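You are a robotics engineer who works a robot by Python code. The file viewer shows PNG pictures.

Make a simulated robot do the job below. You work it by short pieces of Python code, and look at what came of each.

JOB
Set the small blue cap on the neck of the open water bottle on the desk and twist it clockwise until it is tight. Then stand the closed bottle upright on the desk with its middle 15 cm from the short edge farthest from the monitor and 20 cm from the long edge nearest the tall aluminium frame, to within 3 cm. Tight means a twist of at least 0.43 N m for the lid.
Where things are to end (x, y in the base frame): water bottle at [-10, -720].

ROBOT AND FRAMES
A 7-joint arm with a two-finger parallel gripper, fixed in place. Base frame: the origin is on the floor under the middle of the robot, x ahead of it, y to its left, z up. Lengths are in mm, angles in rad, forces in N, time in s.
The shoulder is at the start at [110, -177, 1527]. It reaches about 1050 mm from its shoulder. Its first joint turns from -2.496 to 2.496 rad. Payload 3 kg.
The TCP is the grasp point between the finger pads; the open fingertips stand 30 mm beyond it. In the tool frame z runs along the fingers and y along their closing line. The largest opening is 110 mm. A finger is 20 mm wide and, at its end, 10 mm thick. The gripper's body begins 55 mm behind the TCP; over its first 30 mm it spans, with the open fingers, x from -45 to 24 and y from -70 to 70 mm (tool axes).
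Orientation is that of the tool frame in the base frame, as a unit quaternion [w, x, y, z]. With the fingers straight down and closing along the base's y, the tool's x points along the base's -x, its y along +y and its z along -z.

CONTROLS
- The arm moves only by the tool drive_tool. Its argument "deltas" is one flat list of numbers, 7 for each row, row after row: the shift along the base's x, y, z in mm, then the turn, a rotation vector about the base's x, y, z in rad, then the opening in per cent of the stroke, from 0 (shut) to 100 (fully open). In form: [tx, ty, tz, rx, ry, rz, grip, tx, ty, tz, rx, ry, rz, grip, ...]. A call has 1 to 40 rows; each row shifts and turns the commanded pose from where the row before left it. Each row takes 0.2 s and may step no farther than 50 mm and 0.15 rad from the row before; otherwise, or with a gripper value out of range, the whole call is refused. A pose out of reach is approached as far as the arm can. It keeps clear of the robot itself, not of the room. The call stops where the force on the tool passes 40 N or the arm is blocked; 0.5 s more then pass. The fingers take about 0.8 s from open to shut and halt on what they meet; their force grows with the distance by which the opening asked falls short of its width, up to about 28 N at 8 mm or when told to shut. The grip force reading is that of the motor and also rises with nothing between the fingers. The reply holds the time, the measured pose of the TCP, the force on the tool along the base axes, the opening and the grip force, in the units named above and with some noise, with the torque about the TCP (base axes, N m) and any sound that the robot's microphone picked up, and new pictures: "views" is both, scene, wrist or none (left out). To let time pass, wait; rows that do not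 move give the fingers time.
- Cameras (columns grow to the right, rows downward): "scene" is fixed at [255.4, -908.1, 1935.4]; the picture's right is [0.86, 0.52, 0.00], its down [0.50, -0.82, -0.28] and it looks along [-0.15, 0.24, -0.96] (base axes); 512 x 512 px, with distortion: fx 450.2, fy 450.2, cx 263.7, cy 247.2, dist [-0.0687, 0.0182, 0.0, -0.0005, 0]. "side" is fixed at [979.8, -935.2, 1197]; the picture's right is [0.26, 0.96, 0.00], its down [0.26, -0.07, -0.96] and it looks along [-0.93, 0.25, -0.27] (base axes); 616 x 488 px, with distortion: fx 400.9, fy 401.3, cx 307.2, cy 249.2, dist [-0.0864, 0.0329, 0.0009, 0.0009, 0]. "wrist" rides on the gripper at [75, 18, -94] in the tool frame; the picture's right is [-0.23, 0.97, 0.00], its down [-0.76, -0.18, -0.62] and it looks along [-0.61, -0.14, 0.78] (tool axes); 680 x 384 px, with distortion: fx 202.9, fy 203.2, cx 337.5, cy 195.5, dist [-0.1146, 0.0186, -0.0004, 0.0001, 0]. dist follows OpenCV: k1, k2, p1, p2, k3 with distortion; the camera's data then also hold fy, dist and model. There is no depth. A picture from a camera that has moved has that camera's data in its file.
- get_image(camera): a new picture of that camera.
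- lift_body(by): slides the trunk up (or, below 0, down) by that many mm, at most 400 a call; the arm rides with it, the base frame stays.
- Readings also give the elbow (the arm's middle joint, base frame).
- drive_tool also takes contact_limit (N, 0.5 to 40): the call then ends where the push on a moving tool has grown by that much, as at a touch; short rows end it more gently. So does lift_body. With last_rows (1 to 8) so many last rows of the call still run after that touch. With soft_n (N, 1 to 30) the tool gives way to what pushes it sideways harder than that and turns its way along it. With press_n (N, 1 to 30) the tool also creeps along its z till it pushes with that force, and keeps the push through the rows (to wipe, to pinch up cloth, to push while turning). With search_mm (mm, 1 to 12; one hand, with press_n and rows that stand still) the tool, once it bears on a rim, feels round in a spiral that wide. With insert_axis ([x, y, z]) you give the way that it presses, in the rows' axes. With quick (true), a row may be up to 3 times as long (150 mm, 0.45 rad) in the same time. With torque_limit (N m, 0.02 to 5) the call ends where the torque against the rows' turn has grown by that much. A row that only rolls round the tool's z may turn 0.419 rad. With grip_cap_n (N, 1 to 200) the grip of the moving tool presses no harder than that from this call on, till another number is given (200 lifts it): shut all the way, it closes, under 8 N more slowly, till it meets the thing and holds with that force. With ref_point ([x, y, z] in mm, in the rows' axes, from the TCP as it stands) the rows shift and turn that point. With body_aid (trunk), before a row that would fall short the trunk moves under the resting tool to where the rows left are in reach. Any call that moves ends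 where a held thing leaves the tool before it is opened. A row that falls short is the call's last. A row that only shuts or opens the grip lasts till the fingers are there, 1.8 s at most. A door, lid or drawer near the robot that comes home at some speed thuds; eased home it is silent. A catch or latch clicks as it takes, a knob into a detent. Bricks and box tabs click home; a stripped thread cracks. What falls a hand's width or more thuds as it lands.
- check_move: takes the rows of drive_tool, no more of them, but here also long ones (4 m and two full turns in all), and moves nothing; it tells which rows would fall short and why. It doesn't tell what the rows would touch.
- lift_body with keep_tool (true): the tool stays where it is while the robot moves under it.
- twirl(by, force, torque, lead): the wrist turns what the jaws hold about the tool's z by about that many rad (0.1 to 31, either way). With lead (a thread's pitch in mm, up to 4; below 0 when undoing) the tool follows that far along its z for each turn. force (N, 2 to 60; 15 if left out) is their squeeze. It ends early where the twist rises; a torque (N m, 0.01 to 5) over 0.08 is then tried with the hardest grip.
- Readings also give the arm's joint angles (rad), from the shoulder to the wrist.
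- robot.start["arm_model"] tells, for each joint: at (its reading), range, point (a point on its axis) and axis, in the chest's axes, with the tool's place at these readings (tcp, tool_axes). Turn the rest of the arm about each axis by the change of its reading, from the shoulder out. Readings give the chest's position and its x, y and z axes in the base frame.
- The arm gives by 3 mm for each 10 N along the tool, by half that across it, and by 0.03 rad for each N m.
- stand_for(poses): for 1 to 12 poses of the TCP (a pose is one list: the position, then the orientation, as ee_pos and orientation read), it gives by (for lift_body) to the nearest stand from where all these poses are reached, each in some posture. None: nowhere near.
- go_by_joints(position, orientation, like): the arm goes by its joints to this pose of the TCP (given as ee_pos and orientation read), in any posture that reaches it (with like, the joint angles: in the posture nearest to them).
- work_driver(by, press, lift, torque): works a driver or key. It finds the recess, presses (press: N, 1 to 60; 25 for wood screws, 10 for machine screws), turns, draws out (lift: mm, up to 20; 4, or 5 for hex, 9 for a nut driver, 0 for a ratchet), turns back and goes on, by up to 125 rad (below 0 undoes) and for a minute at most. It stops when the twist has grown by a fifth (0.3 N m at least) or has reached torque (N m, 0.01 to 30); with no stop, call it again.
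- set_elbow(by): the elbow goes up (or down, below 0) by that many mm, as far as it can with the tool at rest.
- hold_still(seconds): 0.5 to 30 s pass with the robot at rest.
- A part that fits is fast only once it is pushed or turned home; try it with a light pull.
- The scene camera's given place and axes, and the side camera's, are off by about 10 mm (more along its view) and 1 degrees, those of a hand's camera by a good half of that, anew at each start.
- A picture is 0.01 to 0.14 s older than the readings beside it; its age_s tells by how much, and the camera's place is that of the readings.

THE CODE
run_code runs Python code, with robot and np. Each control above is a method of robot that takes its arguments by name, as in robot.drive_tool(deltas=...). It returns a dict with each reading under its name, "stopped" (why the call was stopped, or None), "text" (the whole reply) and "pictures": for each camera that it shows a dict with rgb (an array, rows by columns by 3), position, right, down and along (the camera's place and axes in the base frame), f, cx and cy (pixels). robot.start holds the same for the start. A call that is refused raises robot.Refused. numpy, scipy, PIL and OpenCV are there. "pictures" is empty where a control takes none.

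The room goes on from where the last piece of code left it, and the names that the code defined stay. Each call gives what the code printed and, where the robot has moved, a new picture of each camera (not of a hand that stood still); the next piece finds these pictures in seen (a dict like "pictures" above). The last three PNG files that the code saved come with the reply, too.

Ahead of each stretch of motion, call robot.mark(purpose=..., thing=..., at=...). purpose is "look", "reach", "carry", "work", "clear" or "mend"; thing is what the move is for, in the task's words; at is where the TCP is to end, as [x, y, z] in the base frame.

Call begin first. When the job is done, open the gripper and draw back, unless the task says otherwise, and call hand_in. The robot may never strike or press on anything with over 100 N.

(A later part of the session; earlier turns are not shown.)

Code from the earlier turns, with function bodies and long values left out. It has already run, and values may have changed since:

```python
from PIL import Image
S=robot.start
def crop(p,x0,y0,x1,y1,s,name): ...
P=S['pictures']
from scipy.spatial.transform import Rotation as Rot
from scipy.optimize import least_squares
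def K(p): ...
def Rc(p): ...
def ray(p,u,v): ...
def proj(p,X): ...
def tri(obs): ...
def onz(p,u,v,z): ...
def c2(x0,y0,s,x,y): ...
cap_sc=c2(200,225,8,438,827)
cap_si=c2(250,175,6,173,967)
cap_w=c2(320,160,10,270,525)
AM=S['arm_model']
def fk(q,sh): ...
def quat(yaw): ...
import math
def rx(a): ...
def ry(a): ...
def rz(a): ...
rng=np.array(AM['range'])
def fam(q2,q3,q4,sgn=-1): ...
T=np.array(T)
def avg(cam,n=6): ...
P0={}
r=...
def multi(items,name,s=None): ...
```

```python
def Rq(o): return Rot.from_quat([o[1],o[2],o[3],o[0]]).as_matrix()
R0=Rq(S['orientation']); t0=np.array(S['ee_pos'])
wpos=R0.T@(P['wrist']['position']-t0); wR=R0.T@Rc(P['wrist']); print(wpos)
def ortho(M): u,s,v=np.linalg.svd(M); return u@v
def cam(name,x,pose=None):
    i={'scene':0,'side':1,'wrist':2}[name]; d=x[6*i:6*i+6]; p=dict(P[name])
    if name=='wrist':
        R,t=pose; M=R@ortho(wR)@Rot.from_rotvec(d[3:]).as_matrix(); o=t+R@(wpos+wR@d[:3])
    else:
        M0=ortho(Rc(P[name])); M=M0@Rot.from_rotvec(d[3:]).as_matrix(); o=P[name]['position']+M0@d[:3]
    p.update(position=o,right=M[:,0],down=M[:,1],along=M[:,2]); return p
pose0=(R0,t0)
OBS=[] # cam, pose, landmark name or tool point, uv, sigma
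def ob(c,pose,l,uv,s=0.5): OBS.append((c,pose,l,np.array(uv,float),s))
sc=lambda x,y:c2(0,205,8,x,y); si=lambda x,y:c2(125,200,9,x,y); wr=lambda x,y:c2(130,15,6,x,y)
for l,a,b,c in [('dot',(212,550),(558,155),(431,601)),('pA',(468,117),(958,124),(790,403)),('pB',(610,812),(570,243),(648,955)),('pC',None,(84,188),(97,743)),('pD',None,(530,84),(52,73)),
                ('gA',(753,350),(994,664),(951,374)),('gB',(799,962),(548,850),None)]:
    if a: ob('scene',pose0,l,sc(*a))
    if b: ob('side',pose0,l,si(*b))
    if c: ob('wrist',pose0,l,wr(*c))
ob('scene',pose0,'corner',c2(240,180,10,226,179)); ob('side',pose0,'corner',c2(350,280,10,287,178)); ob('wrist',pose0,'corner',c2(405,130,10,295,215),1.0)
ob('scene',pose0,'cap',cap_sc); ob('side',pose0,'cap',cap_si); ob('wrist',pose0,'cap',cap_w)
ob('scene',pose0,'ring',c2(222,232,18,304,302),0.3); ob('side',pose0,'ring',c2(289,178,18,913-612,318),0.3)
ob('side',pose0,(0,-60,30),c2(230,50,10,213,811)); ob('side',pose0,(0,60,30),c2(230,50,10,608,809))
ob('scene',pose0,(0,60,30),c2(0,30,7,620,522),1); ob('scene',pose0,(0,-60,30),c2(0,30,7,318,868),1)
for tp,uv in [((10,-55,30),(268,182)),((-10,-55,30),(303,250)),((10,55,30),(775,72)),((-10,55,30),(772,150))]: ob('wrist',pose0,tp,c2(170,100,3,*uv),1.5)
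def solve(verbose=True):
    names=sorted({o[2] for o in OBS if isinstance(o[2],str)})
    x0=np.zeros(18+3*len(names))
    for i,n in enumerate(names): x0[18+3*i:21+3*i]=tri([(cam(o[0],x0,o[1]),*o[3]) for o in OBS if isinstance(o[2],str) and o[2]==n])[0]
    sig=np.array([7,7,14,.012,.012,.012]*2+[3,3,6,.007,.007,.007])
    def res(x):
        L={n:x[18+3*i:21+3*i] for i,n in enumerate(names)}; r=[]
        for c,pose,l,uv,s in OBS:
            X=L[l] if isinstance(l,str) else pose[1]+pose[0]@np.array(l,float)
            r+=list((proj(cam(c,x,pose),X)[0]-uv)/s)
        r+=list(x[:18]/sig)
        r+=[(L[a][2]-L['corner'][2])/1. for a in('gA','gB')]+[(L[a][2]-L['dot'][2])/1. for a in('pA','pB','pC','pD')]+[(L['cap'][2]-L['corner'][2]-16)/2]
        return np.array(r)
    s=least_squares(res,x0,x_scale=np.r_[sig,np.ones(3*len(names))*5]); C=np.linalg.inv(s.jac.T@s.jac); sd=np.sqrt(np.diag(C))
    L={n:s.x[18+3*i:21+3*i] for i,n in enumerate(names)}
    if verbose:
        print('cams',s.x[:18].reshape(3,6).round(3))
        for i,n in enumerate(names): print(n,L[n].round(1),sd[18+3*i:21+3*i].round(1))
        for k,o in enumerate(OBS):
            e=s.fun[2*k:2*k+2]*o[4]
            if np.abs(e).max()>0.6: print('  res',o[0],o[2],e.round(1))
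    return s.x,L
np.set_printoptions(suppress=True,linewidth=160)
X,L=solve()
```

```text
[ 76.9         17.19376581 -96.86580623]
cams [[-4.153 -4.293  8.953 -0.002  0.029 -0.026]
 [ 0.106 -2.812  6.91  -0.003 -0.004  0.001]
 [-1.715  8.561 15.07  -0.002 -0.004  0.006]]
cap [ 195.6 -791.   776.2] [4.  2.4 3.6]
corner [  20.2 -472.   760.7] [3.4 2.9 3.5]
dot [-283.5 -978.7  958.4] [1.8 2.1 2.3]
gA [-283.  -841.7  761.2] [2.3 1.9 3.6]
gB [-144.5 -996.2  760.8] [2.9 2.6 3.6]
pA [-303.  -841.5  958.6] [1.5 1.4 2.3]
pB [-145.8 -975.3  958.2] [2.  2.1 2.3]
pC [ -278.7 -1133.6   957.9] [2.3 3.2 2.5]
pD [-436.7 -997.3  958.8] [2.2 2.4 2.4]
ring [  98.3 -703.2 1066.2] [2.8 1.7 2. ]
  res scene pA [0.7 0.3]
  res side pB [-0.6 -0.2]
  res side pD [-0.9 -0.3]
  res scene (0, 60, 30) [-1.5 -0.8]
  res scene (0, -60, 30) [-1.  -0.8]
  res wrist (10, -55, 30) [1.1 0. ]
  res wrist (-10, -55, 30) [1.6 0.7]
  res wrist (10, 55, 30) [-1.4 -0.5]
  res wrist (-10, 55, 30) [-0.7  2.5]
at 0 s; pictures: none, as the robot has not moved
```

```python
from scipy.optimize import minimize
def top(r,margin=0.0):
    best=None
    for q0 in ([0,.6,.6],[0.2,.6,.5],[-.2,.6,.6],[.4,.6,.2],[.55,.6,.1],[-.4,.6,-.2]):
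        def f(x): return -fk(fam(*x),[0,0,0])[0][-1][2]/100
        cons=[{'type':'eq','fun':lambda x:(np.hypot(*fk(fam(*x),[0,0,0])[0][-1][:2])-r)/100},{'type':'ineq','fun':lambda x:0.68068-margin-abs(fam(*x)[5])}]
        s=minimize(f,q0,bounds=[(a+margin,b-margin) for a,b in rng[1:4]],constraints=cons,method='SLSQP')
        if s.success and (best is None or s.fun<best.fun): best=s
    return round(-best.fun*100),fam(*best.x).round(3)
for r in (480,500,520,526,535,545,557,570,580,585,590,600,610,620,640): print(r,*top(r),'|',*top(r,0.03))
```

```text
480 -514 [ 0.     0.146  0.628  0.422  1.311 -0.681  0.   ] | -559 [ 0.     0.122  0.598  0.404  1.213 -0.651  0.   ]
500 -512 [ 0.     0.159  0.628  0.388  1.247 -0.681  0.   ] | -555 [ 0.     0.138  0.598  0.371  1.163 -0.651  0.   ]
520 -508 [ 0.     0.176  0.628  0.352  1.173 -0.681  0.   ] | -550 [ 0.     0.158  0.598  0.336  1.103 -0.651  0.   ]
526 -507 [ 0.     0.182  0.628  0.341  1.148 -0.681  0.   ] | -548 [ 0.     0.165  0.598  0.326  1.082 -0.651  0.   ]
535 -504 [ 0.     0.192  0.628  0.323  1.107 -0.681  0.   ] | -544 [ 0.     0.176  0.598  0.309  1.047 -0.651  0.   ]
545 -499 [ 0.     0.206  0.628  0.303  1.056 -0.681  0.   ] | -539 [ 0.     0.19   0.598  0.289  1.004 -0.651  0.   ]
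557 -493 [ 0.     0.225  0.628  0.278  0.983 -0.681  0.   ] | -532 [ 0.     0.211  0.598  0.265  0.942 -0.651  0.   ]
570 -482 [ 0.     0.253  0.628  0.248  0.885 -0.681  0.   ] | -521 [ 0.    -0.238  0.598 -0.237  2.282 -0.651  0.   ]
580 -469 [ 0.     0.282  0.628  0.223  0.786 -0.681  0.   ] | -509 [ 0.     0.264  0.598  0.215  0.78  -0.651  0.   ]
585 -250 [ 0.     0.646  0.614  0.094 -0.388 -0.681  0.   ] | -502 [ 0.     0.28   0.598  0.203  0.733 -0.651  0.   ]
590 -248 [ 0.     0.646  0.597  0.09  -0.383 -0.681  0.   ] | -493 [ 0.     0.298  0.598  0.19   0.679 -0.651  0.   ]
600 -244 [ 0.     0.646  0.561  0.084 -0.371 -0.681  0.   ] | -468 [ 0.     0.344  0.598  0.163  0.539 -0.651  0.   ]
610 -240 [ 0.     0.646  0.523  0.077 -0.355 -0.681  0.   ] | -289 [ 0.     0.616  0.571  0.069 -0.271 -0.651  0.   ]
620 -235 [ 0.     0.646  0.482  0.07  -0.337 -0.681  0.   ] | -286 [ 0.     0.616  0.533  0.064 -0.26  -0.651  0.   ]
640 -226 [ 0.     0.646  0.389  0.055 -0.286 -0.681  0.   ] | -279 [ 0.     0.616  0.447  0.054 -0.231 -0.651  0.   ]
at 0 s; pictures: none, as the robot has not moved
```

```python
SC,SI=cam('scene',X),cam('side',X)
print('screws',tri([(SC,428,218),(SI,521,274)]),tri([(SC,480,367),(SI,506,367)]))
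print('plate corner',tri([(SC,397,209),(SI,493,288)]), 'box corner',onz(SC,448,232,1000),onz(SC,476,312,1000))
RD=np.diag([-1.,1,-1])  # tool down, yaw 0
def Rtool(yaw,pitch=0): return rz(yaw)@ry(pitch)@RD
def ik(t,R,shz,q0,wm=0.3):
    mid=rng.mean(1); half=(rng[:,1]-rng[:,0])/2
    def res(q):
        p,M=fk(q,[110.3,-176.8,shz]); 
        return np.r_[(p[-1]+[-1,-4,-4]-t)/1.,Rot.from_matrix(M@RD@R.T).as_rotvec()*300,wm*((q-mid)/half)[[1,2,3,5]]**4]
    s=least_squares(res,np.clip(q0,rng[:,0]+1e-4,rng[:,1]-1e-4),bounds=(rng[:,0],rng[:,1])); return s.x,np.linalg.norm(s.fun[:6])
qs=np.array(AM['at'])
for az in (-90,-120,-150,-180):
  for tl in (0.2,0.3,0.4):
    # tool z leans toward azimuth az; camera (tool +x) on the far side
    yaw=np.radians(az)+np.pi; R=Rtool(yaw,tl)
    out=[]
    for g in ([98,-703,1080],[98,-703,1125],[20,-790,1080]):
        t=np.array(g)-22*R[:,2]
        q,e=ik(t,R,1583,[0.7,.3,.55,.2,.7,-.6,-2]); out.append((q.round(2).tolist(),round(e,1),fk(q,[110.3,-176.8,1583])[0][:,0].max().round()))
    print(az,tl,R[:,2].round(2)); [print('   ',o) for o in out]
```

```text
screws (array([ 413.7, -374.3,  953.5]), [0.1, 0.1]) (array([ 663.5, -622. ,  954.2]), [1.4, 1.4])
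plate corner (array([ 344.3, -369.2,  900. ]), [2.3, 2.3]) box corner [ 459.09473874 -404.6589899  1000.        ] [ 589.02568032 -534.34991906 1000.        ]
-90 0.2 [-0.   -0.2  -0.98]
    ([1.34, 0.17, 0.54, 0.47, 1.15, -0.68, -2.62], np.float64(0.0), np.float64(125.0))
    ([1.3, 0.19, 0.63, 0.47, 1.33, -0.68, -2.58], np.float64(1.6), np.float64(130.0))
    ([1.3, 0.24, 0.47, 0.36, 0.81, -0.66, -3.0], np.float64(13.8), np.float64(134.0))
-90 0.3 [-0.   -0.3  -0.96]
    ([1.41, 0.15, 0.53, 0.51, 1.12, -0.65, -2.57], np.float64(0.0), np.float64(119.0))
    ([1.44, 0.18, 0.55, 0.52, 1.23, -0.68, -2.53], np.float64(0.0), np.float64(120.0))
    ([1.29, 0.22, 0.5, 0.36, 0.88, -0.62, -3.0], np.float64(1.2), np.float64(132.0))
-90 0.4 [-0.   -0.39 -0.92]
    ([1.48, 0.13, 0.51, 0.54, 1.07, -0.63, -2.54], np.float64(0.0), np.float64(115.0))
    ([1.51, 0.17, 0.53, 0.55, 1.2, -0.65, -2.49], np.float64(0.0), np.float64(114.0))
    ([1.4, 0.19, 0.46, 0.41, 0.86, -0.6, -2.95], np.float64(0.0), np.float64(123.0))
-120 0.2 [-0.1  -0.17 -0.98]
    ([1.19, 0.16, 0.61, 0.45, 1.15, -0.68, -2.08], np.float64(0.0), np.float64(133.0))
    ([1.26, 0.18, 0.63, 0.47, 1.25, -0.68, -2.05], np.float64(21.3), np.float64(131.0))
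    ([1.16, 0.25, 0.5, 0.32, 0.68, -0.66, -2.57], np.float64(0.0), np.float64(147.0))
-120 0.3 [-0.15 -0.26 -0.96]
    ([1.26, 0.15, 0.58, 0.5, 1.06, -0.68, -2.02], np.float64(0.0), np.float64(131.0))
    ([1.29, 0.17, 0.63, 0.5, 1.21, -0.68, -1.99], np.float64(11.6), np.float64(129.0))
    ([1.21, 0.22, 0.49, 0.36, 0.69, -0.64, -2.48], np.float64(0.0), np.float64(139.0))
-120 0.4 [-0.19 -0.34 -0.92]
    ([1.31, 0.13, 0.55, 0.53, 0.94, -0.68, -1.98], np.float64(0.0), np.float64(141.0))
    ([1.31, 0.17, 0.63, 0.53, 1.15, -0.68, -1.93], np.float64(3.7), np.float64(139.0))
    ([1.25, 0.19, 0.48, 0.4, 0.65, -0.63, -2.41], np.float64(0.0), np.float64(133.0))
-150 0.2 [-0.17 -0.1  -0.98]
    ([1.09, 0.16, 0.63, 0.42, 1.09, -0.68, -1.6], np.float64(19.3), np.float64(139.0))
    ([1.19, 0.18, 0.63, 0.45, 1.17, -0.68, -1.58], np.float64(46.0), np.float64(135.0))
    ([1.03, 0.28, 0.51, 0.27, 0.53, -0.66, -2.12], np.float64(0.0), np.float64(161.0))
-150 0.3 [-0.26 -0.15 -0.96]
    ([1.07, 0.15, 0.63, 0.44, 1.01, -0.68, -1.56], np.float64(21.4), np.float64(146.0))
    ([1.17, 0.16, 0.63, 0.47, 1.08, -0.68, -1.55], np.float64(48.2), np.float64(135.0))
    ([1.04, 0.25, 0.51, 0.3, 0.5, -0.66, -2.05], np.float64(0.0), np.float64(157.0))
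-150 0.4 [-0.34 -0.19 -0.92]
    ([1.04, 0.13, 0.63, 0.45, 0.92, -0.68, -1.53], np.float64(24.4), np.float64(162.0))
    ([1.14, 0.15, 0.63, 0.48, 0.98, -0.68, -1.54], np.float64(51.1), np.float64(148.0))
    ([1.04, 0.23, 0.5, 0.33, 0.44, -0.66, -2.0], np.float64(0.0), np.float64(153.0))
-180 0.2 [-0.2   0.   -0.98]
    ([0.96, 0.17, 0.63, 0.36, 1.0, -0.68, -1.19], np.float64(39.6), np.float64(147.0))
    ([0.57, 0.38, 0.63, 0.14, 0.2, -0.68, -1.71], np.float64(57.4), np.float64(236.0))
    ([0.75, 0.5, 0.58, 0.0, -0.11, -0.49, -1.89], np.float64(0.0), np.float64(235.0))
-180 0.3 [-0.3   0.   -0.96]
    ([0.59, 0.26, 0.63, 0.21, 0.48, -0.68, -1.5], np.float64(44.3), np.float64(198.0))
    ([0.52, 0.36, 0.63, 0.15, 0.14, -0.68, -1.67], np.float64(53.2), np.float64(239.0))
    ([0.71, 0.49, 0.57, 0.0, -0.19, -0.49, -1.83], np.float64(0.0), np.float64(241.0))
-180 0.4 [-0.39  0.   -0.92]
    ([0.52, 0.26, 0.63, 0.19, 0.35, -0.68, -1.49], np.float64(39.6), np.float64(212.0))
    ([0.47, 0.35, 0.63, 0.15, 0.08, -0.68, -1.64], np.float64(48.0), np.float64(240.0))
    ([0.68, 0.48, 0.56, 0.0, -0.27, -0.48, -1.77], np.float64(0.0), np.float64(246.0))
at 0 s; pictures: none, as the robot has not moved
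```

```python
from scipy.interpolate import PchipInterpolator
last=S
def pose(r=None):
    r=r or last; return Rq(r['orientation']),np.array(r['ee_pos'],float)
def path(way,n,g0,g1,start=None):
    """way: list of (s, pos, R) with s rising to 1; eased in and out"""
    Rs,ts=start or pose()
    ss=[0]+[w[0] for w in way]
    pp=np.array([ts]+[w[1] for w in way],float); rv=np.array([np.zeros(3)]+[Rot.from_matrix(w[2]@Rs.T).as_rotvec() for w in way])
    fp,fr=PchipInterpolator(ss,pp),PchipInterpolator(ss,rv)
    u=np.linspace(0,1,n+1); s=0.25*u+0.75*(3*u**2-2*u**3); rows=[]
    for a,b in zip(s[:-1],s[1:]):
        rows+=list(fp(b)-fp(a))+list((Rot.from_rotvec(fr(b))*Rot.from_rotvec(fr(a)).inv()).as_rotvec())+[g0+(g1-g0)*b]
    return [float(v) for v in rows]
def go(rows,**k):
    global last
    last=robot.drive_tool(deltas=[float(v) for v in rows],**k); print(last['text']); return last
def mx(rows): a=np.reshape(rows,(-1,7)); return np.linalg.norm(a[:,:3],axis=1).max().round(1),np.linalg.norm(a[:,3:6],axis=1).max().round(3)
YAW=np.radians(78); RG=Rtool(YAW,0.35)
pre=np.array([98,-703,1078])-(22+45)*RG[:,2]; print(pre)
robot.mark(purpose='reach',thing='water bottle',at=[float(v) for v in np.array([98,-703,1078])-22*RG[:,2]])
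last=robot.lift_body(by=55,keep_tool=True); print(last['text'])
rows=path([(0.5,[-70,-725,1200],Rot.from_rotvec([-0.25,0.05,0]).as_matrix()@Rtool(YAW/2)),(1,pre,RG)],15,100,62)
print(mx(rows)); print(robot.check_move(deltas=rows+list(45*RG[:,2])+[0,0,0,62]+[0,0,20,0,0,0,62,-78,-87,0,0,0,0,62])['text'])
```

```text
[ 102.77659502 -680.52788727 1140.93797176]
clock: 1.6
ee_pos: [-261.6, -714.9, 1241.4]
orientation: [0.001, 0.0, 1.0, 0.002]
contact_force: [-0.5, -1.1, 0.8]
moment: [-0.02, 0.0, -0.02]
width: 110.1
finger_force: 0.1
joint angles: [1.524, 0.557, 0.436, 0.066, -0.08, -0.634, -2.419]
elbow: [-99.8, -565.9, 1474.0]
trunk travel left (down, up): [-889.0, 1.0]
chest position: [-1.6, -4.5, 1499.9]
chest axes: [[1.0, 0.0, 0.0009], [0.0, 1.0, 0.0033], [-0.0009, -0.0033, 1.0]]
(np.float64(34.5), np.float64(0.126))
would fall short: row 4, 5, 6, 7, 8, 9, 10, 11, 12, 13, 14, 15, 16, 17, 18 (row 4: joint 3, 6 at its end (1 is at the shoulder); short by 10.0 mm and 0.035 rad; another posture of the arm reaches the last pose; with body_aid the robot looks for a place from which the rows are in reach)
at 2 s; pictures: scene, wrist, side
```

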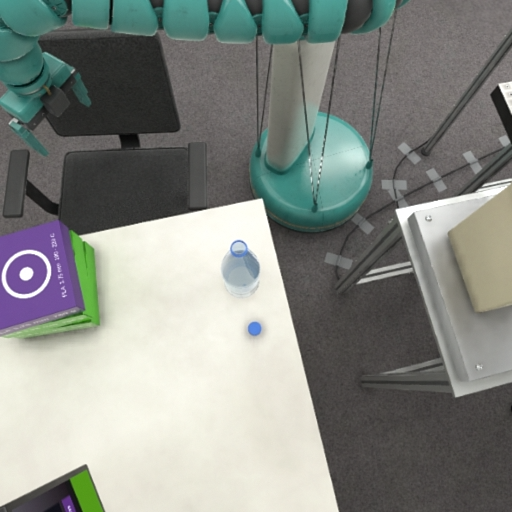

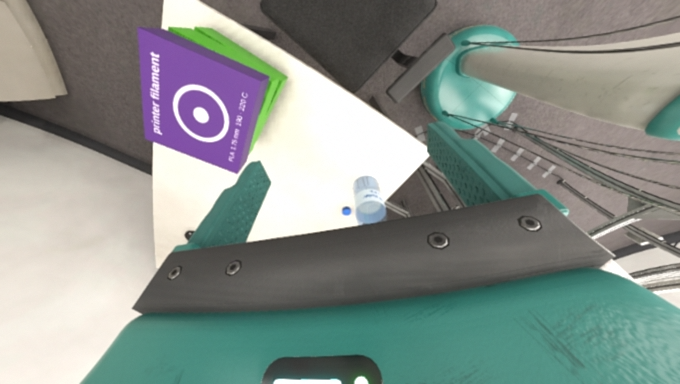

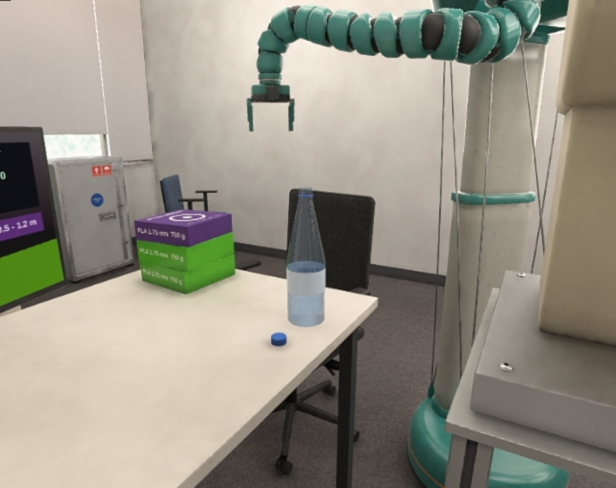

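```python
SHZ=1585
def fkp(q,shz):
    p,M=fk(q,[110.3,-176.8,shz]); return M@RD,p[-1]+[-1,-4,-4]
def jpath(q0,q1,shz,n,g0,g1,end,start=None):
    Rs,ts=start or pose(); u=np.linspace(0,1,n+1); s=0.25*u+0.75*(3*u**2-2*u**3)
    ps=[fkp(q0+(q1-q0)*a,shz) for a in s]
    e0=ts-ps[0][1]; e1=end[1]-ps[-1][1]; r0=Rot.from_matrix(Rs@ps[0][0].T).as_rotvec(); r1=Rot.from_matrix(end[0]@ps[-1][0].T).as_rotvec()
    ps=[(Rot.from_rotvec(r0*(1-a)+r1*a).as_matrix()@R,t+e0*(1-a)+e1*a) for (R,t),a in zip(ps,s)]
    rows=[]
    for i in range(n): rows+=list(ps[i+1][1]-ps[i][1])+list(Rot.from_matrix(ps[i+1][0]@ps[i][0].T).as_rotvec())+[g0+(g1-g0)*s[i+1]]
    return [float(v) for v in rows],ps
qn=np.array(last['joint angles']); print(fkp(qn,SHZ)[1])
q1,e=ik(pre,RG,SHZ,[1.4,.17,.55,.5,1.2,-.66,-2.3]); print(q1.round(3),e)
rows,ps=jpath(qn,q1,SHZ,15,100,62,(RG,pre))
for R,t in ps: print(t.round(),R[:,2].round(2))
print(mx(rows)); print(robot.check_move(deltas=rows+list(45*RG[:,2])+[0,0,0,62]+[0,0,20,0,0,0,62,-78,-87,0,0,0,0,62])['text'])
```

```text
[-261.11848548 -713.72790419 1239.76297309]
[ 1.459  0.166  0.557  0.558  1.206 -0.681 -2.236] 0.0008816417047687062
[-262. -715. 1241.] [ 0.  0. -1.]
[-264. -720. 1243.] [-0.01 -0.02 -1.  ]
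[-268. -727. 1246.] [-0.04 -0.06 -1.  ]
[-271. -738. 1250.] [-0.07 -0.12 -0.99]
[-269. -750. 1257.] [-0.12 -0.18 -0.98]
[-261. -764. 1266.] [-0.16 -0.24 -0.96]
[-244. -777. 1273.] [-0.19 -0.31 -0.93]
[-214. -789. 1277.] [-0.21 -0.36 -0.91]
[-174. -796. 1275.] [-0.22 -0.41 -0.89]
[-125. -797. 1265.] [-0.2  -0.44 -0.87]
[ -73. -788. 1246.] [-0.18 -0.45 -0.88]
[ -21. -771. 1223.] [-0.14 -0.44 -0.88]
[  25. -747. 1196.] [-0.12 -0.42 -0.9 ]
[  62. -721. 1172.] [-0.09 -0.39 -0.92]
[  88. -697. 1153.] [-0.08 -0.36 -0.93]
[ 103. -681. 1141.] [-0.07 -0.34 -0.94]
(np.float64(59.4), np.float64(0.162))
every row is in reach
at 2 s; pictures: scene, wrist, side
```

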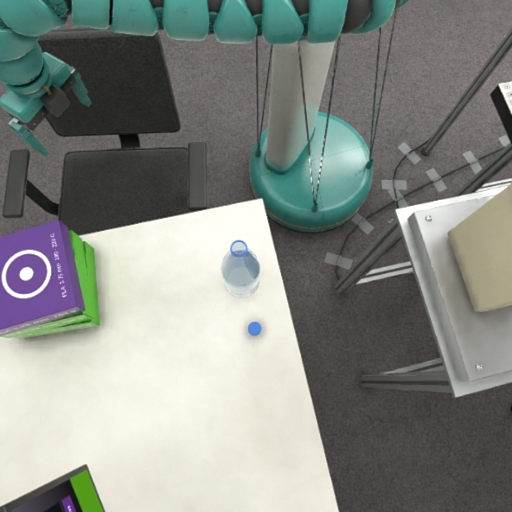

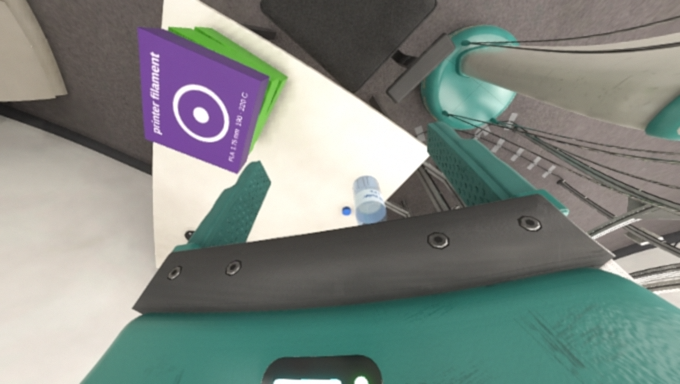

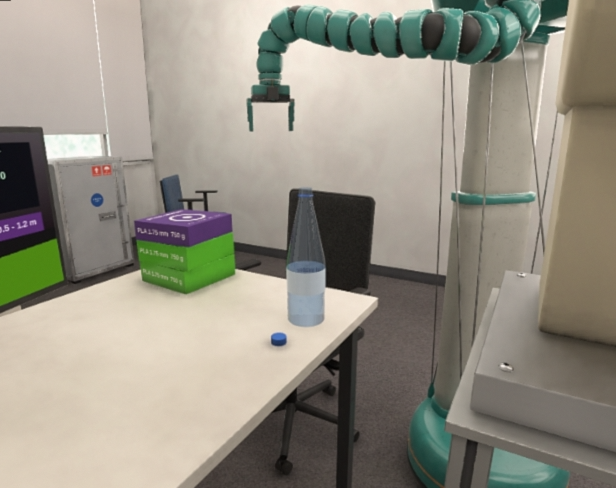

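```python
def lean(d,yaw):
    d=np.array(d,float); d/=np.linalg.norm(d); a=np.cross([0,0,-1.],d); n=np.linalg.norm(a)
    return Rot.from_rotvec(a/n*math.asin(n)).as_matrix()@Rtool(yaw)
cands={}
for nm,mid,d in [('a',[-80,-740,1190],[-.18,-.36,-.9]),('b',[-80,-760,1190],[-.18,-.36,-.9]),('c',[-80,-760,1190],[-.18,-.45,-.88]),('d',[-80,-775,1190],[-.15,-.36,-.9]),('e',[-80,-725,1190],[-.18,-.45,-.88])]:
    rw=path([(0.5,mid,lean(d,YAW/2)),(1,pre,RG)],16,100,62); cands[nm]=rw
    print(nm,mx(rw),robot.check_move(deltas=rw+list(45*RG[:,2])+[0,0,0,62]+[0,0,20,0,0,0,62,-78,-87,0,0,0,0,62])['text'][:170])
```

```text
a (np.float64(32.4), np.float64(0.125)) every row is in reach
b (np.float64(32.5), np.float64(0.125)) every row is in reach
c (np.float64(32.5), np.float64(0.131)) every row is in reach
d (np.float64(32.8), np.float64(0.124)) every row is in reach
e (np.float64(32.4), np.float64(0.131)) would fall short: row 4, 5, 6 (row 4: joint 3, 6 at its end (1 is at the shoulder); short by 19.0 mm and 0.087 rad; another posture of the arm reaches the last pose; with
at 2 s; pictures: scene, wrist, side
```

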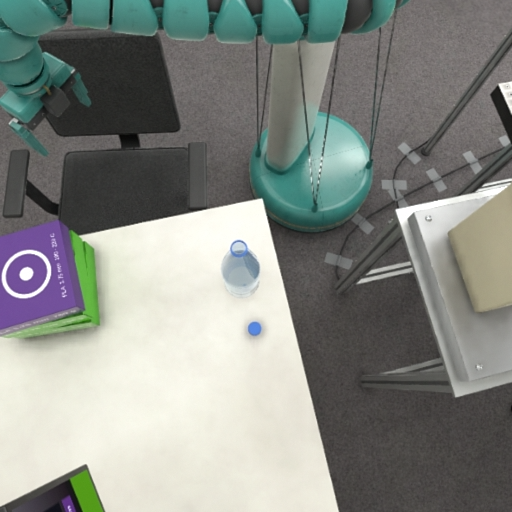

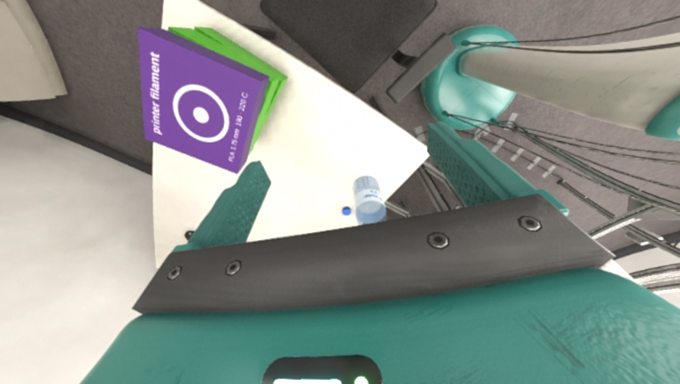

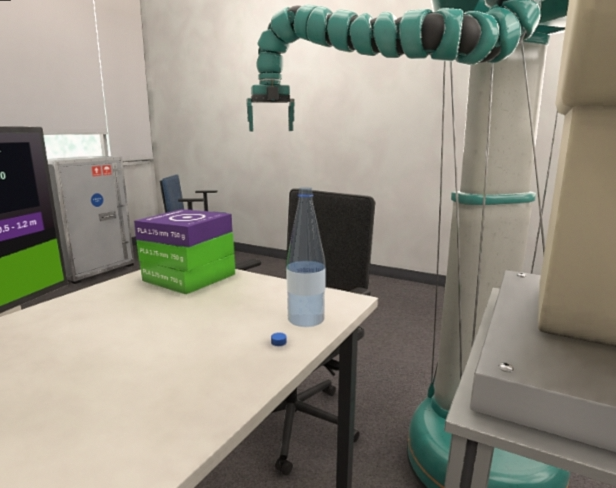

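```python
go(cands['b'],views='none')
pose1=pose(); P1={c:avg(c)[0] for c in ('scene','side','wrist')}
crop(P1['wrist'],250,60,430,220,6,'a.png')
crop(P1['side'],275,110,365,215,9,'b.png')
crop(P1['scene'],180,170,310,300,7,'c.png')
W=cam('wrist',X,pose1); print(proj(W,[L['ring'],L['cap']]))
```

```text
clock: 6.8
ee_pos: [101.4, -680.2, 1143.8]
orientation: [-0.135, -0.619, 0.766, -0.111]
contact_force: [-0.9, 0.1, -0.1]
moment: [-0.01, -0.03, 0.05]
width: 69.0
finger_force: 0.1
joint angles: [1.485, 0.173, 0.531, 0.564, 1.185, -0.695, -2.239]
elbow: [-22.1, -456.2, 1283.7]
joints allow a turn about the tool's z of: [5.236, -0.698]
trunk travel left (down, up): [-889.0, 1.0]
chest position: [-0.4, -4.4, 1494.8]
chest axes: [[1.0, 0.0, 0.0002], [0.0, 1.0, 0.0028], [-0.0002, -0.0028, 1.0]]
[[340.69690547 133.66349593]
 [294.28041021 111.54678198]]
at 7 s; pictures: scene, wrist, side, a.png, b.png, c.png
```

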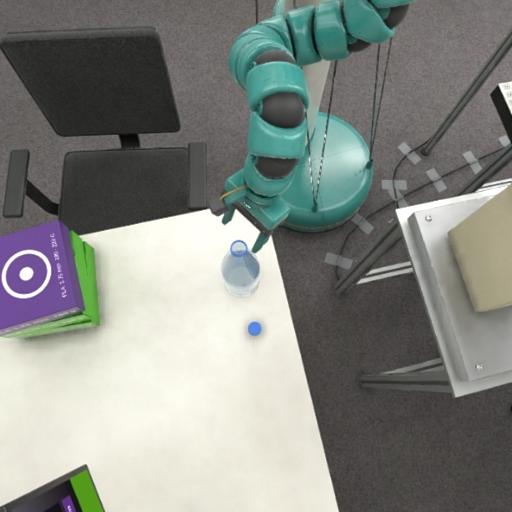

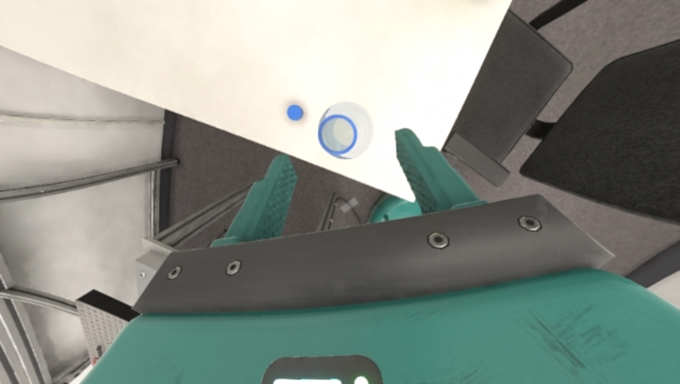

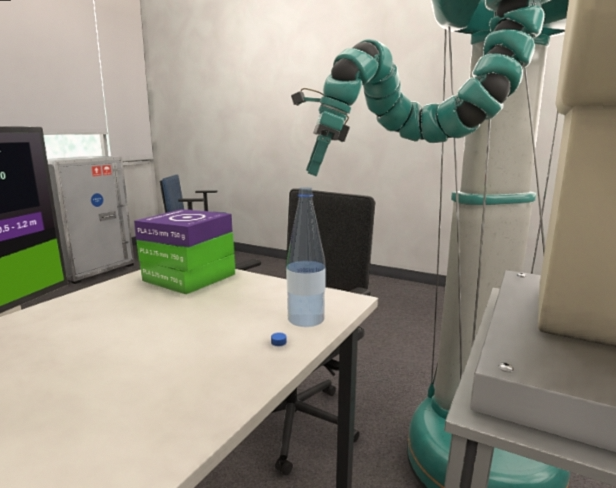

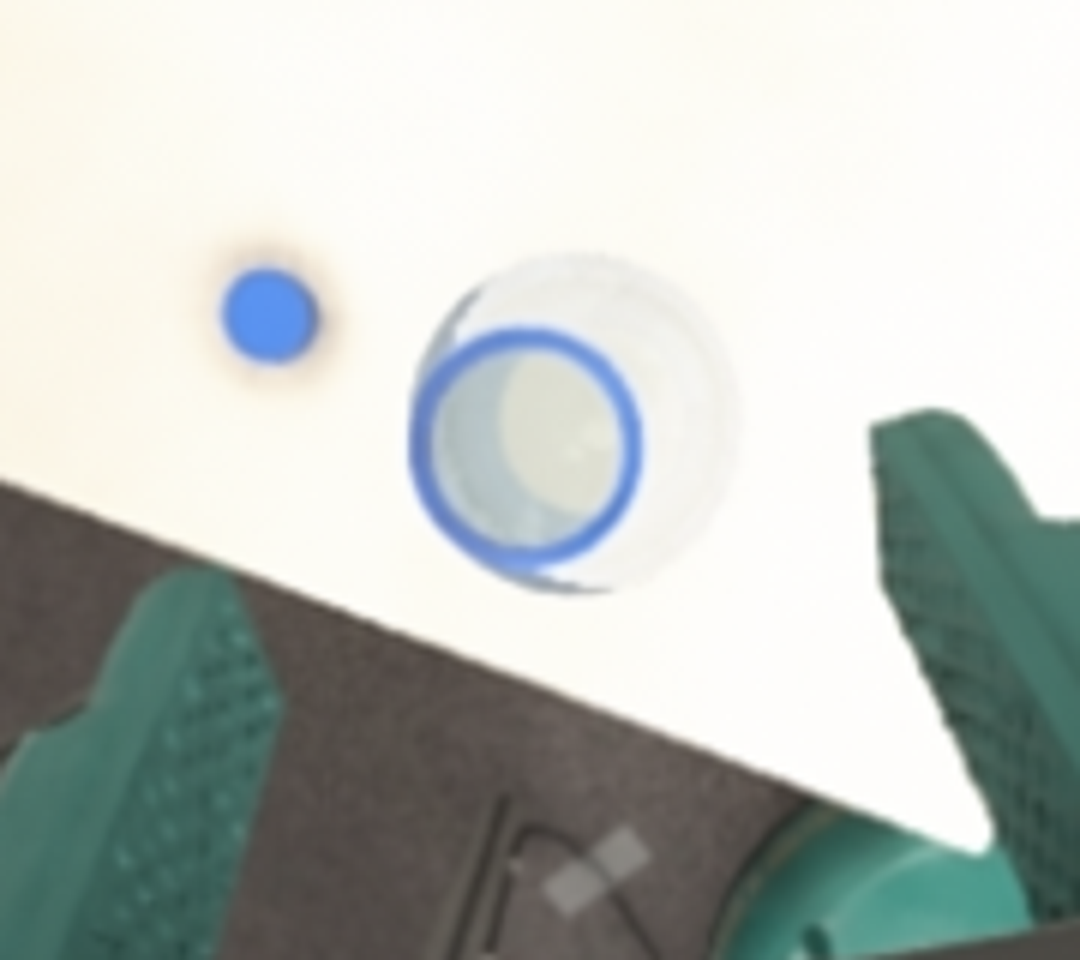

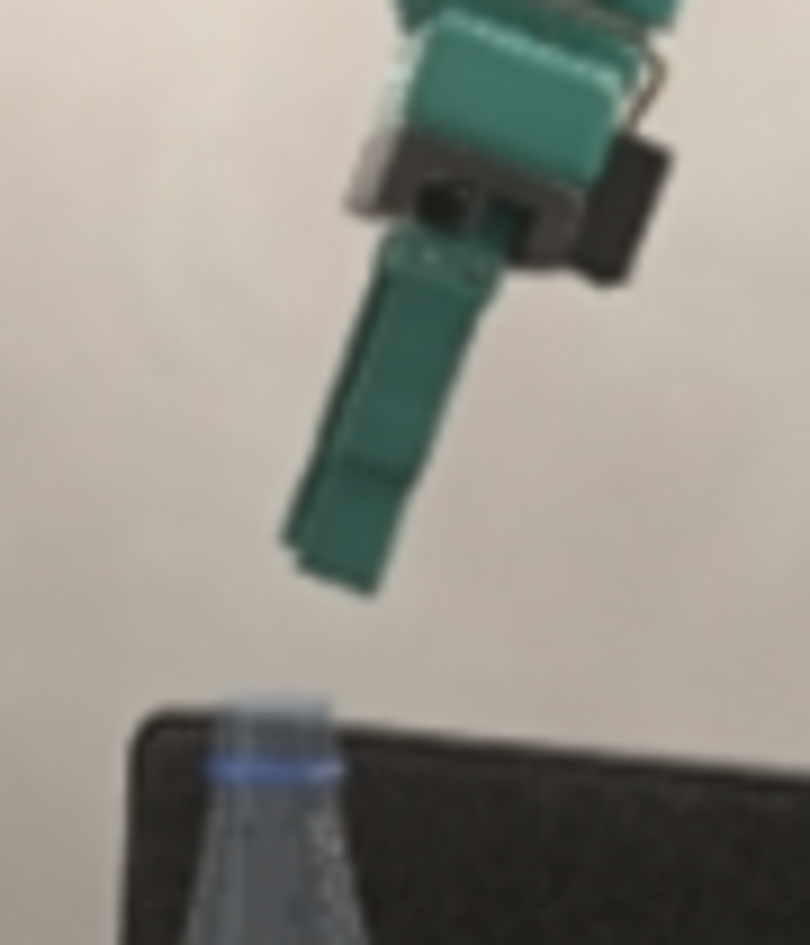

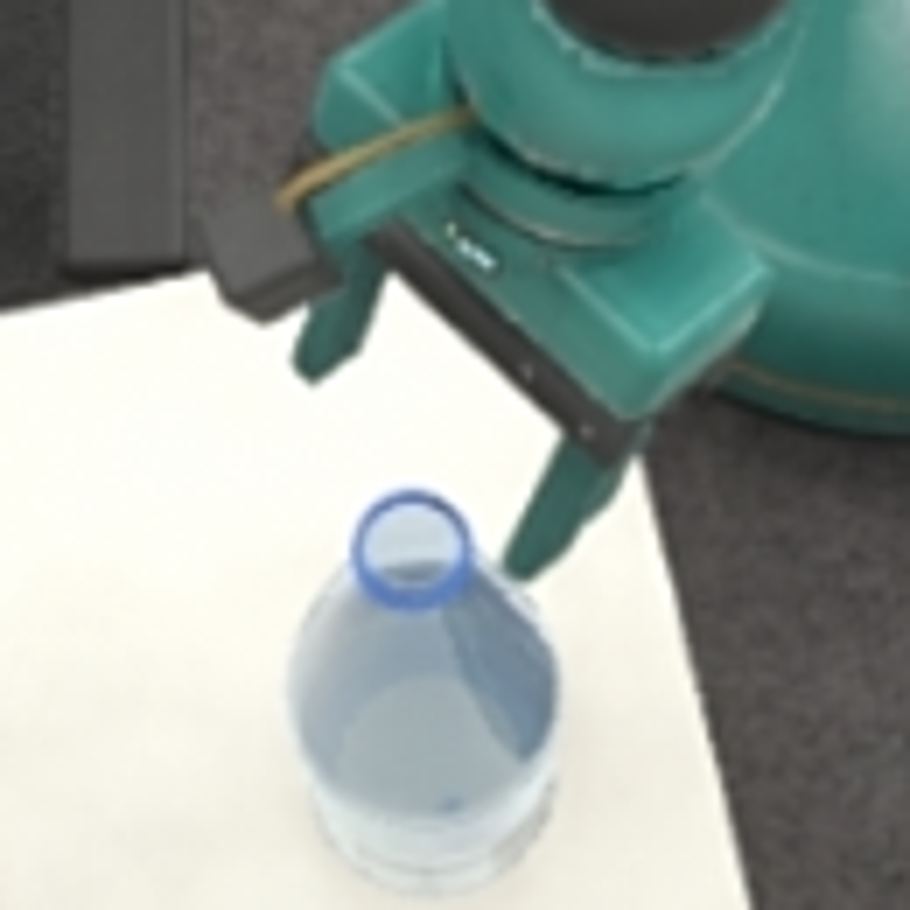

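```python
w1=lambda x,y:c2(250,60,6,x,y); s1=lambda x,y:c2(275,110,9,x,y); n1=lambda x,y:c2(180,170,7,x,y)
ob('wrist',pose1,'ring',w1(526,449),0.4); ob('wrist',pose1,'cap',w1(268,314),0.4)
h=34.5
for tp,uv in [((10,-h,30),(232,568)),((-10,-h,30),(285,698)),((10,h,30),(868,426)),((-10,h,30),(880,585))]: ob('wrist',pose1,tp,w1(*uv),1.5)
ob('side',pose1,(0,-h-5,30),s1(335,585),0.4)
ob('scene',pose1,(10,h+5,30),n1(301,376),0.7); ob('scene',pose1,(10,-h-5,30),n1(512,576),0.7)
X,L=solve()
R,t=pose1; print('ring in tool',R.T@(L['ring']-t))
SI=cam('side',X); o,d=ray(SI,*s1(275,700)); k=np.linalg.norm(L['ring'][:2]-o[:2])/np.linalg.norm(d[:2]); print('top',o+k*d, 'mm/px',(L['ring']-o)@SI['along']/401)
```

```text
cams [[-0.514 -0.648  4.875 -0.001  0.027 -0.024]
 [ 0.045 -2.25   0.464 -0.004 -0.004  0.001]
 [-1.591  8.787 14.999 -0.002 -0.005  0.005]]
cap [ 197.3 -791.6  773.8] [1.3 1.2 2.2]
corner [  21.7 -471.1  758.4] [1.8 1.6 2.3]
dot [-283.6 -980.2  957.1] [1.3 1.5 1.4]
gA [-283.3 -842.6  758.9] [1.5 1.6 2.4]
gB [-144.3 -997.9  758.5] [1.9 2.  2.4]
pA [-303.1 -842.3  957.4] [1.1 1.1 1.5]
pB [-145.1 -976.9  956.9] [1.3 1.4 1.4]
pC [ -278.7 -1135.9   956.7] [1.8 2.3 1.6]
pD [-437.4 -999.   957.5] [1.7 1.9 1.6]
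ring [ 101.3 -703.9 1066. ] [0.5 0.4 1. ]
  res scene pA [0.7 0.3]
  res side pB [-0.6 -0.1]
  res side pD [-1.  -0.3]
  res wrist corner [0.1 0.7]
  res wrist cap [0.6 0.2]
  res scene (0, 60, 30) [-1.9 -0.9]
  res scene (0, -60, 30) [-1.1 -1.2]
  res wrist (10, -55, 30) [ 1.2 -0.2]
  res wrist (-10, -55, 30) [1.7 0.5]
  res wrist (10, 55, 30) [-1.4 -0.6]
  res wrist (-10, 55, 30) [-0.7  2.4]
  res wrist (10, -34.5, 30) [-0.4 -0.9]
  res wrist (-10, -34.5, 30) [1.2 1.9]
  res wrist (10, 34.5, 30) [-0.9 -0.9]
  res wrist (-10, 34.5, 30) [-0.6  0.8]
ring in tool [-4.98536755 -4.67303915 80.9970766 ]
top [ 101.29207398 -704.06656541 1083.86658479] mm/px 2.2662927485210944
at 7 s; pictures: none, as the robot has not moved
```

```python
tg=np.array([101.3,-703.9,1078.5])-24*RG[:,2]; print(tg)
rows=path([(1,tg,RG)],5,62,50); go(rows,views='none')
pose2=pose(); P2={c:avg(c)[0] for c in ('side','wrist')}
crop(P2['wrist'],250,60,430,220,6,'a.png')
crop(P2['side'],275,140,345,215,11,'b.png')
W=cam('wrist',X,pose2); print(proj(W,[L['ring'],L['cap']]))
```

```text
[ 103.01101911 -695.85028798 1101.04494511]
clock: 8.5
ee_pos: [104.0, -695.9, 1101.2]
orientation: [-0.135, -0.619, 0.766, -0.11]
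contact_force: [0.1, 0.3, -0.4]
moment: [-0.02, 0.0, -0.03]
width: 53.9
finger_force: 0.0
joint angles: [1.365, 0.14, 0.565, 0.524, 1.103, -0.644, -2.295]
elbow: [-10.7, -451.7, 1261.9]
joints allow a turn about the tool's z of: [5.236, -0.698]
trunk travel left (down, up): [-889.0, 1.0]
chest position: [-0.3, -4.4, 1494.8]
chest axes: [[1.0, 0.0, 0.0001], [0.0, 1.0, 0.0027], [-0.0001, -0.0027, 1.0]]
[[344.70567271 156.23596261]
 [292.29731394 116.85952593]]
at 9 s; pictures: scene, wrist, side, a.png, b.png
```

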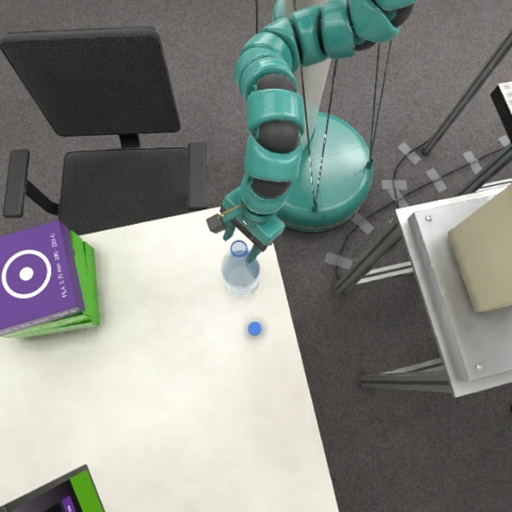

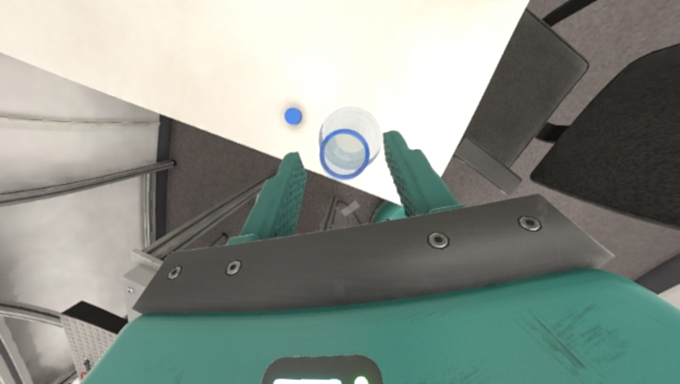

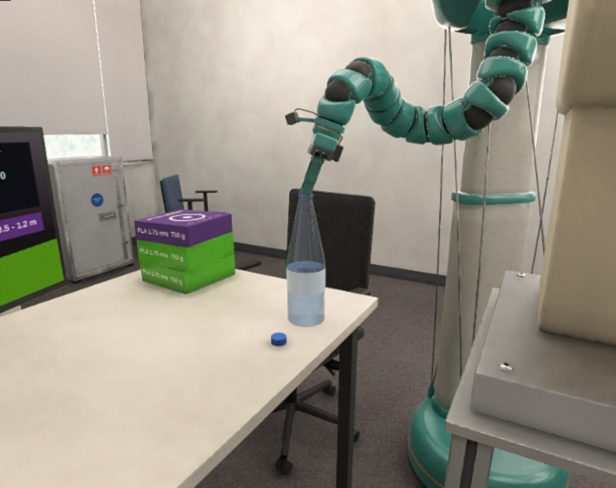

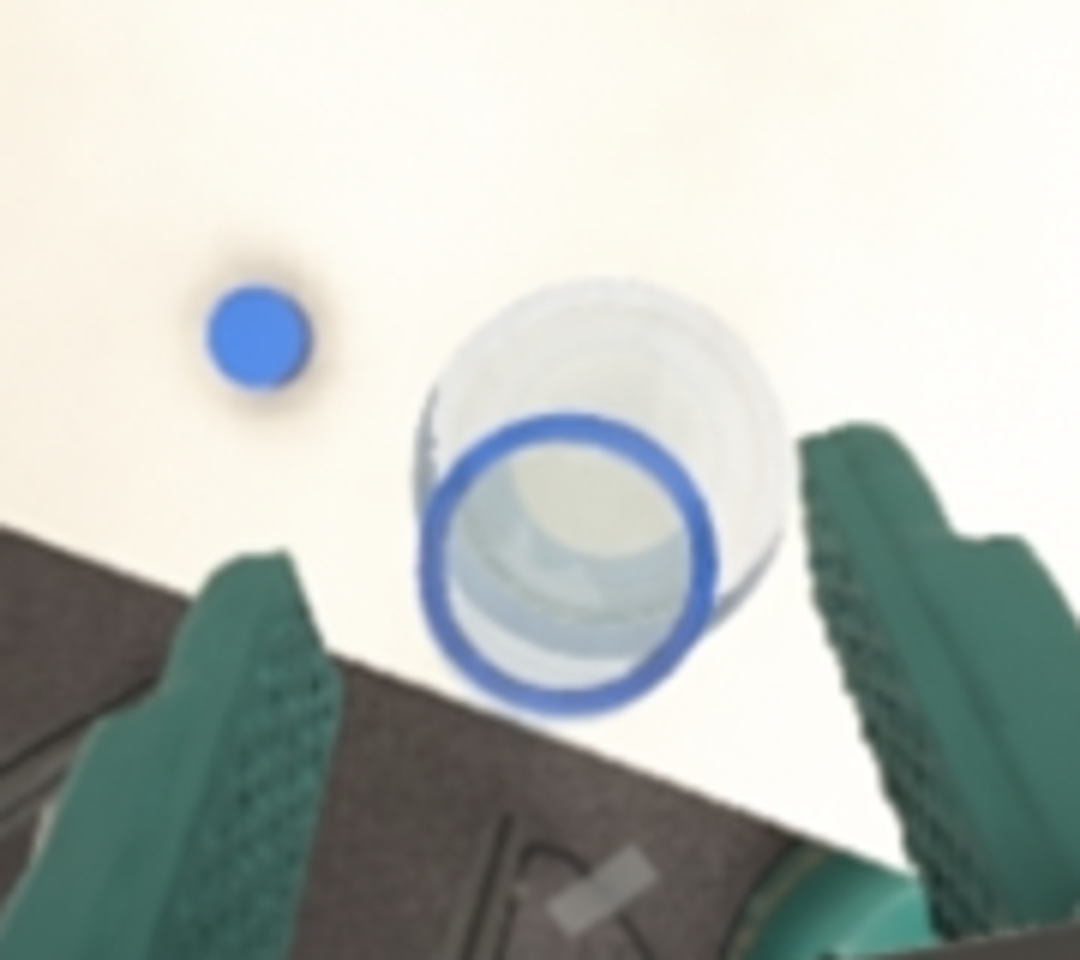

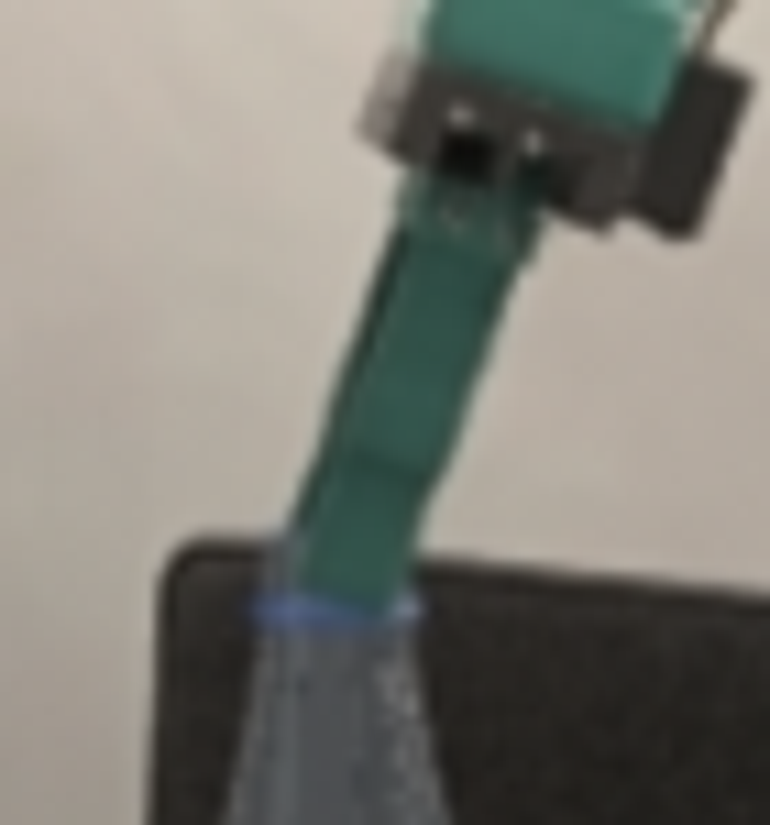

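```python
ob('wrist',pose2,'ring',w1(569,565),0.4); ob('wrist',pose2,'cap',w1(257,335),0.4)
go([0,0,0,0,0,0,0],views='none')
poseG=pose(); PG={c:avg(c)[0] for c in ('side','wrist')}
if 22<last['width']<38 and np.linalg.norm(last['contact_force'])<6:
    robot.mark(purpose='carry',thing='water bottle, out to where the upright hand can cap it',at=[22,-782,1101])
    go([0,0,4,0,0,0,0, 0,0,8,0,0,0,0, -2,-2,6,0,0,0,0],views='none')
    pp=avg('side')[0]; multi([(PG['side'],270,150,345,340,5),(pp,270,150,345,340,5)],'a.png')
```

```text
clock: 9.5
ee_pos: [104.3, -696.2, 1101.4]
orientation: [-0.134, -0.62, 0.766, -0.109]
contact_force: [-0.6, 0.7, 0.5]
mean force: [-0.28, 0.38, -0.12]
moment: [0.0, -0.03, -0.03]
width: 28.4
finger_force: 28.0
joint angles: [1.363, 0.14, 0.565, 0.524, 1.101, -0.644, -2.295]
elbow: [-10.7, -453.2, 1260.0]
joints allow a turn about the tool's z of: [5.236, -0.698]
trunk travel left (down, up): [-889.0, 1.0]
chest position: [-0.4, -4.4, 1494.8]
chest axes: [[1.0, 0.0, 0.0002], [0.0, 1.0, 0.0028], [-0.0002, -0.0028, 1.0]]
clock: 10.7
ee_pos: [102.5, -697.2, 1118.3]
orientation: [-0.135, -0.62, 0.766, -0.108]
contact_force: [0.4, -0.1, -6.9]
moment: [0.15, 0.05, 0.0]
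width: 28.4
finger_force: 28.3
joint angles: [1.388, 0.155, 0.56, 0.531, 1.124, -0.661, -2.293]
elbow: [-14.0, -455.7, 1272.6]
joints allow a turn about the tool's z of: [5.236, -0.698]
trunk travel left (down, up): [-889.0, 1.0]
chest position: [0.3, -4.0, 1495.0]
chest axes: [[1.0, 0.0, 0.0001], [0.0, 1.0, 0.0034], [-0.0001, -0.0034, 1.0]]
at 11 s; pictures: scene, wrist, side, a.png
```

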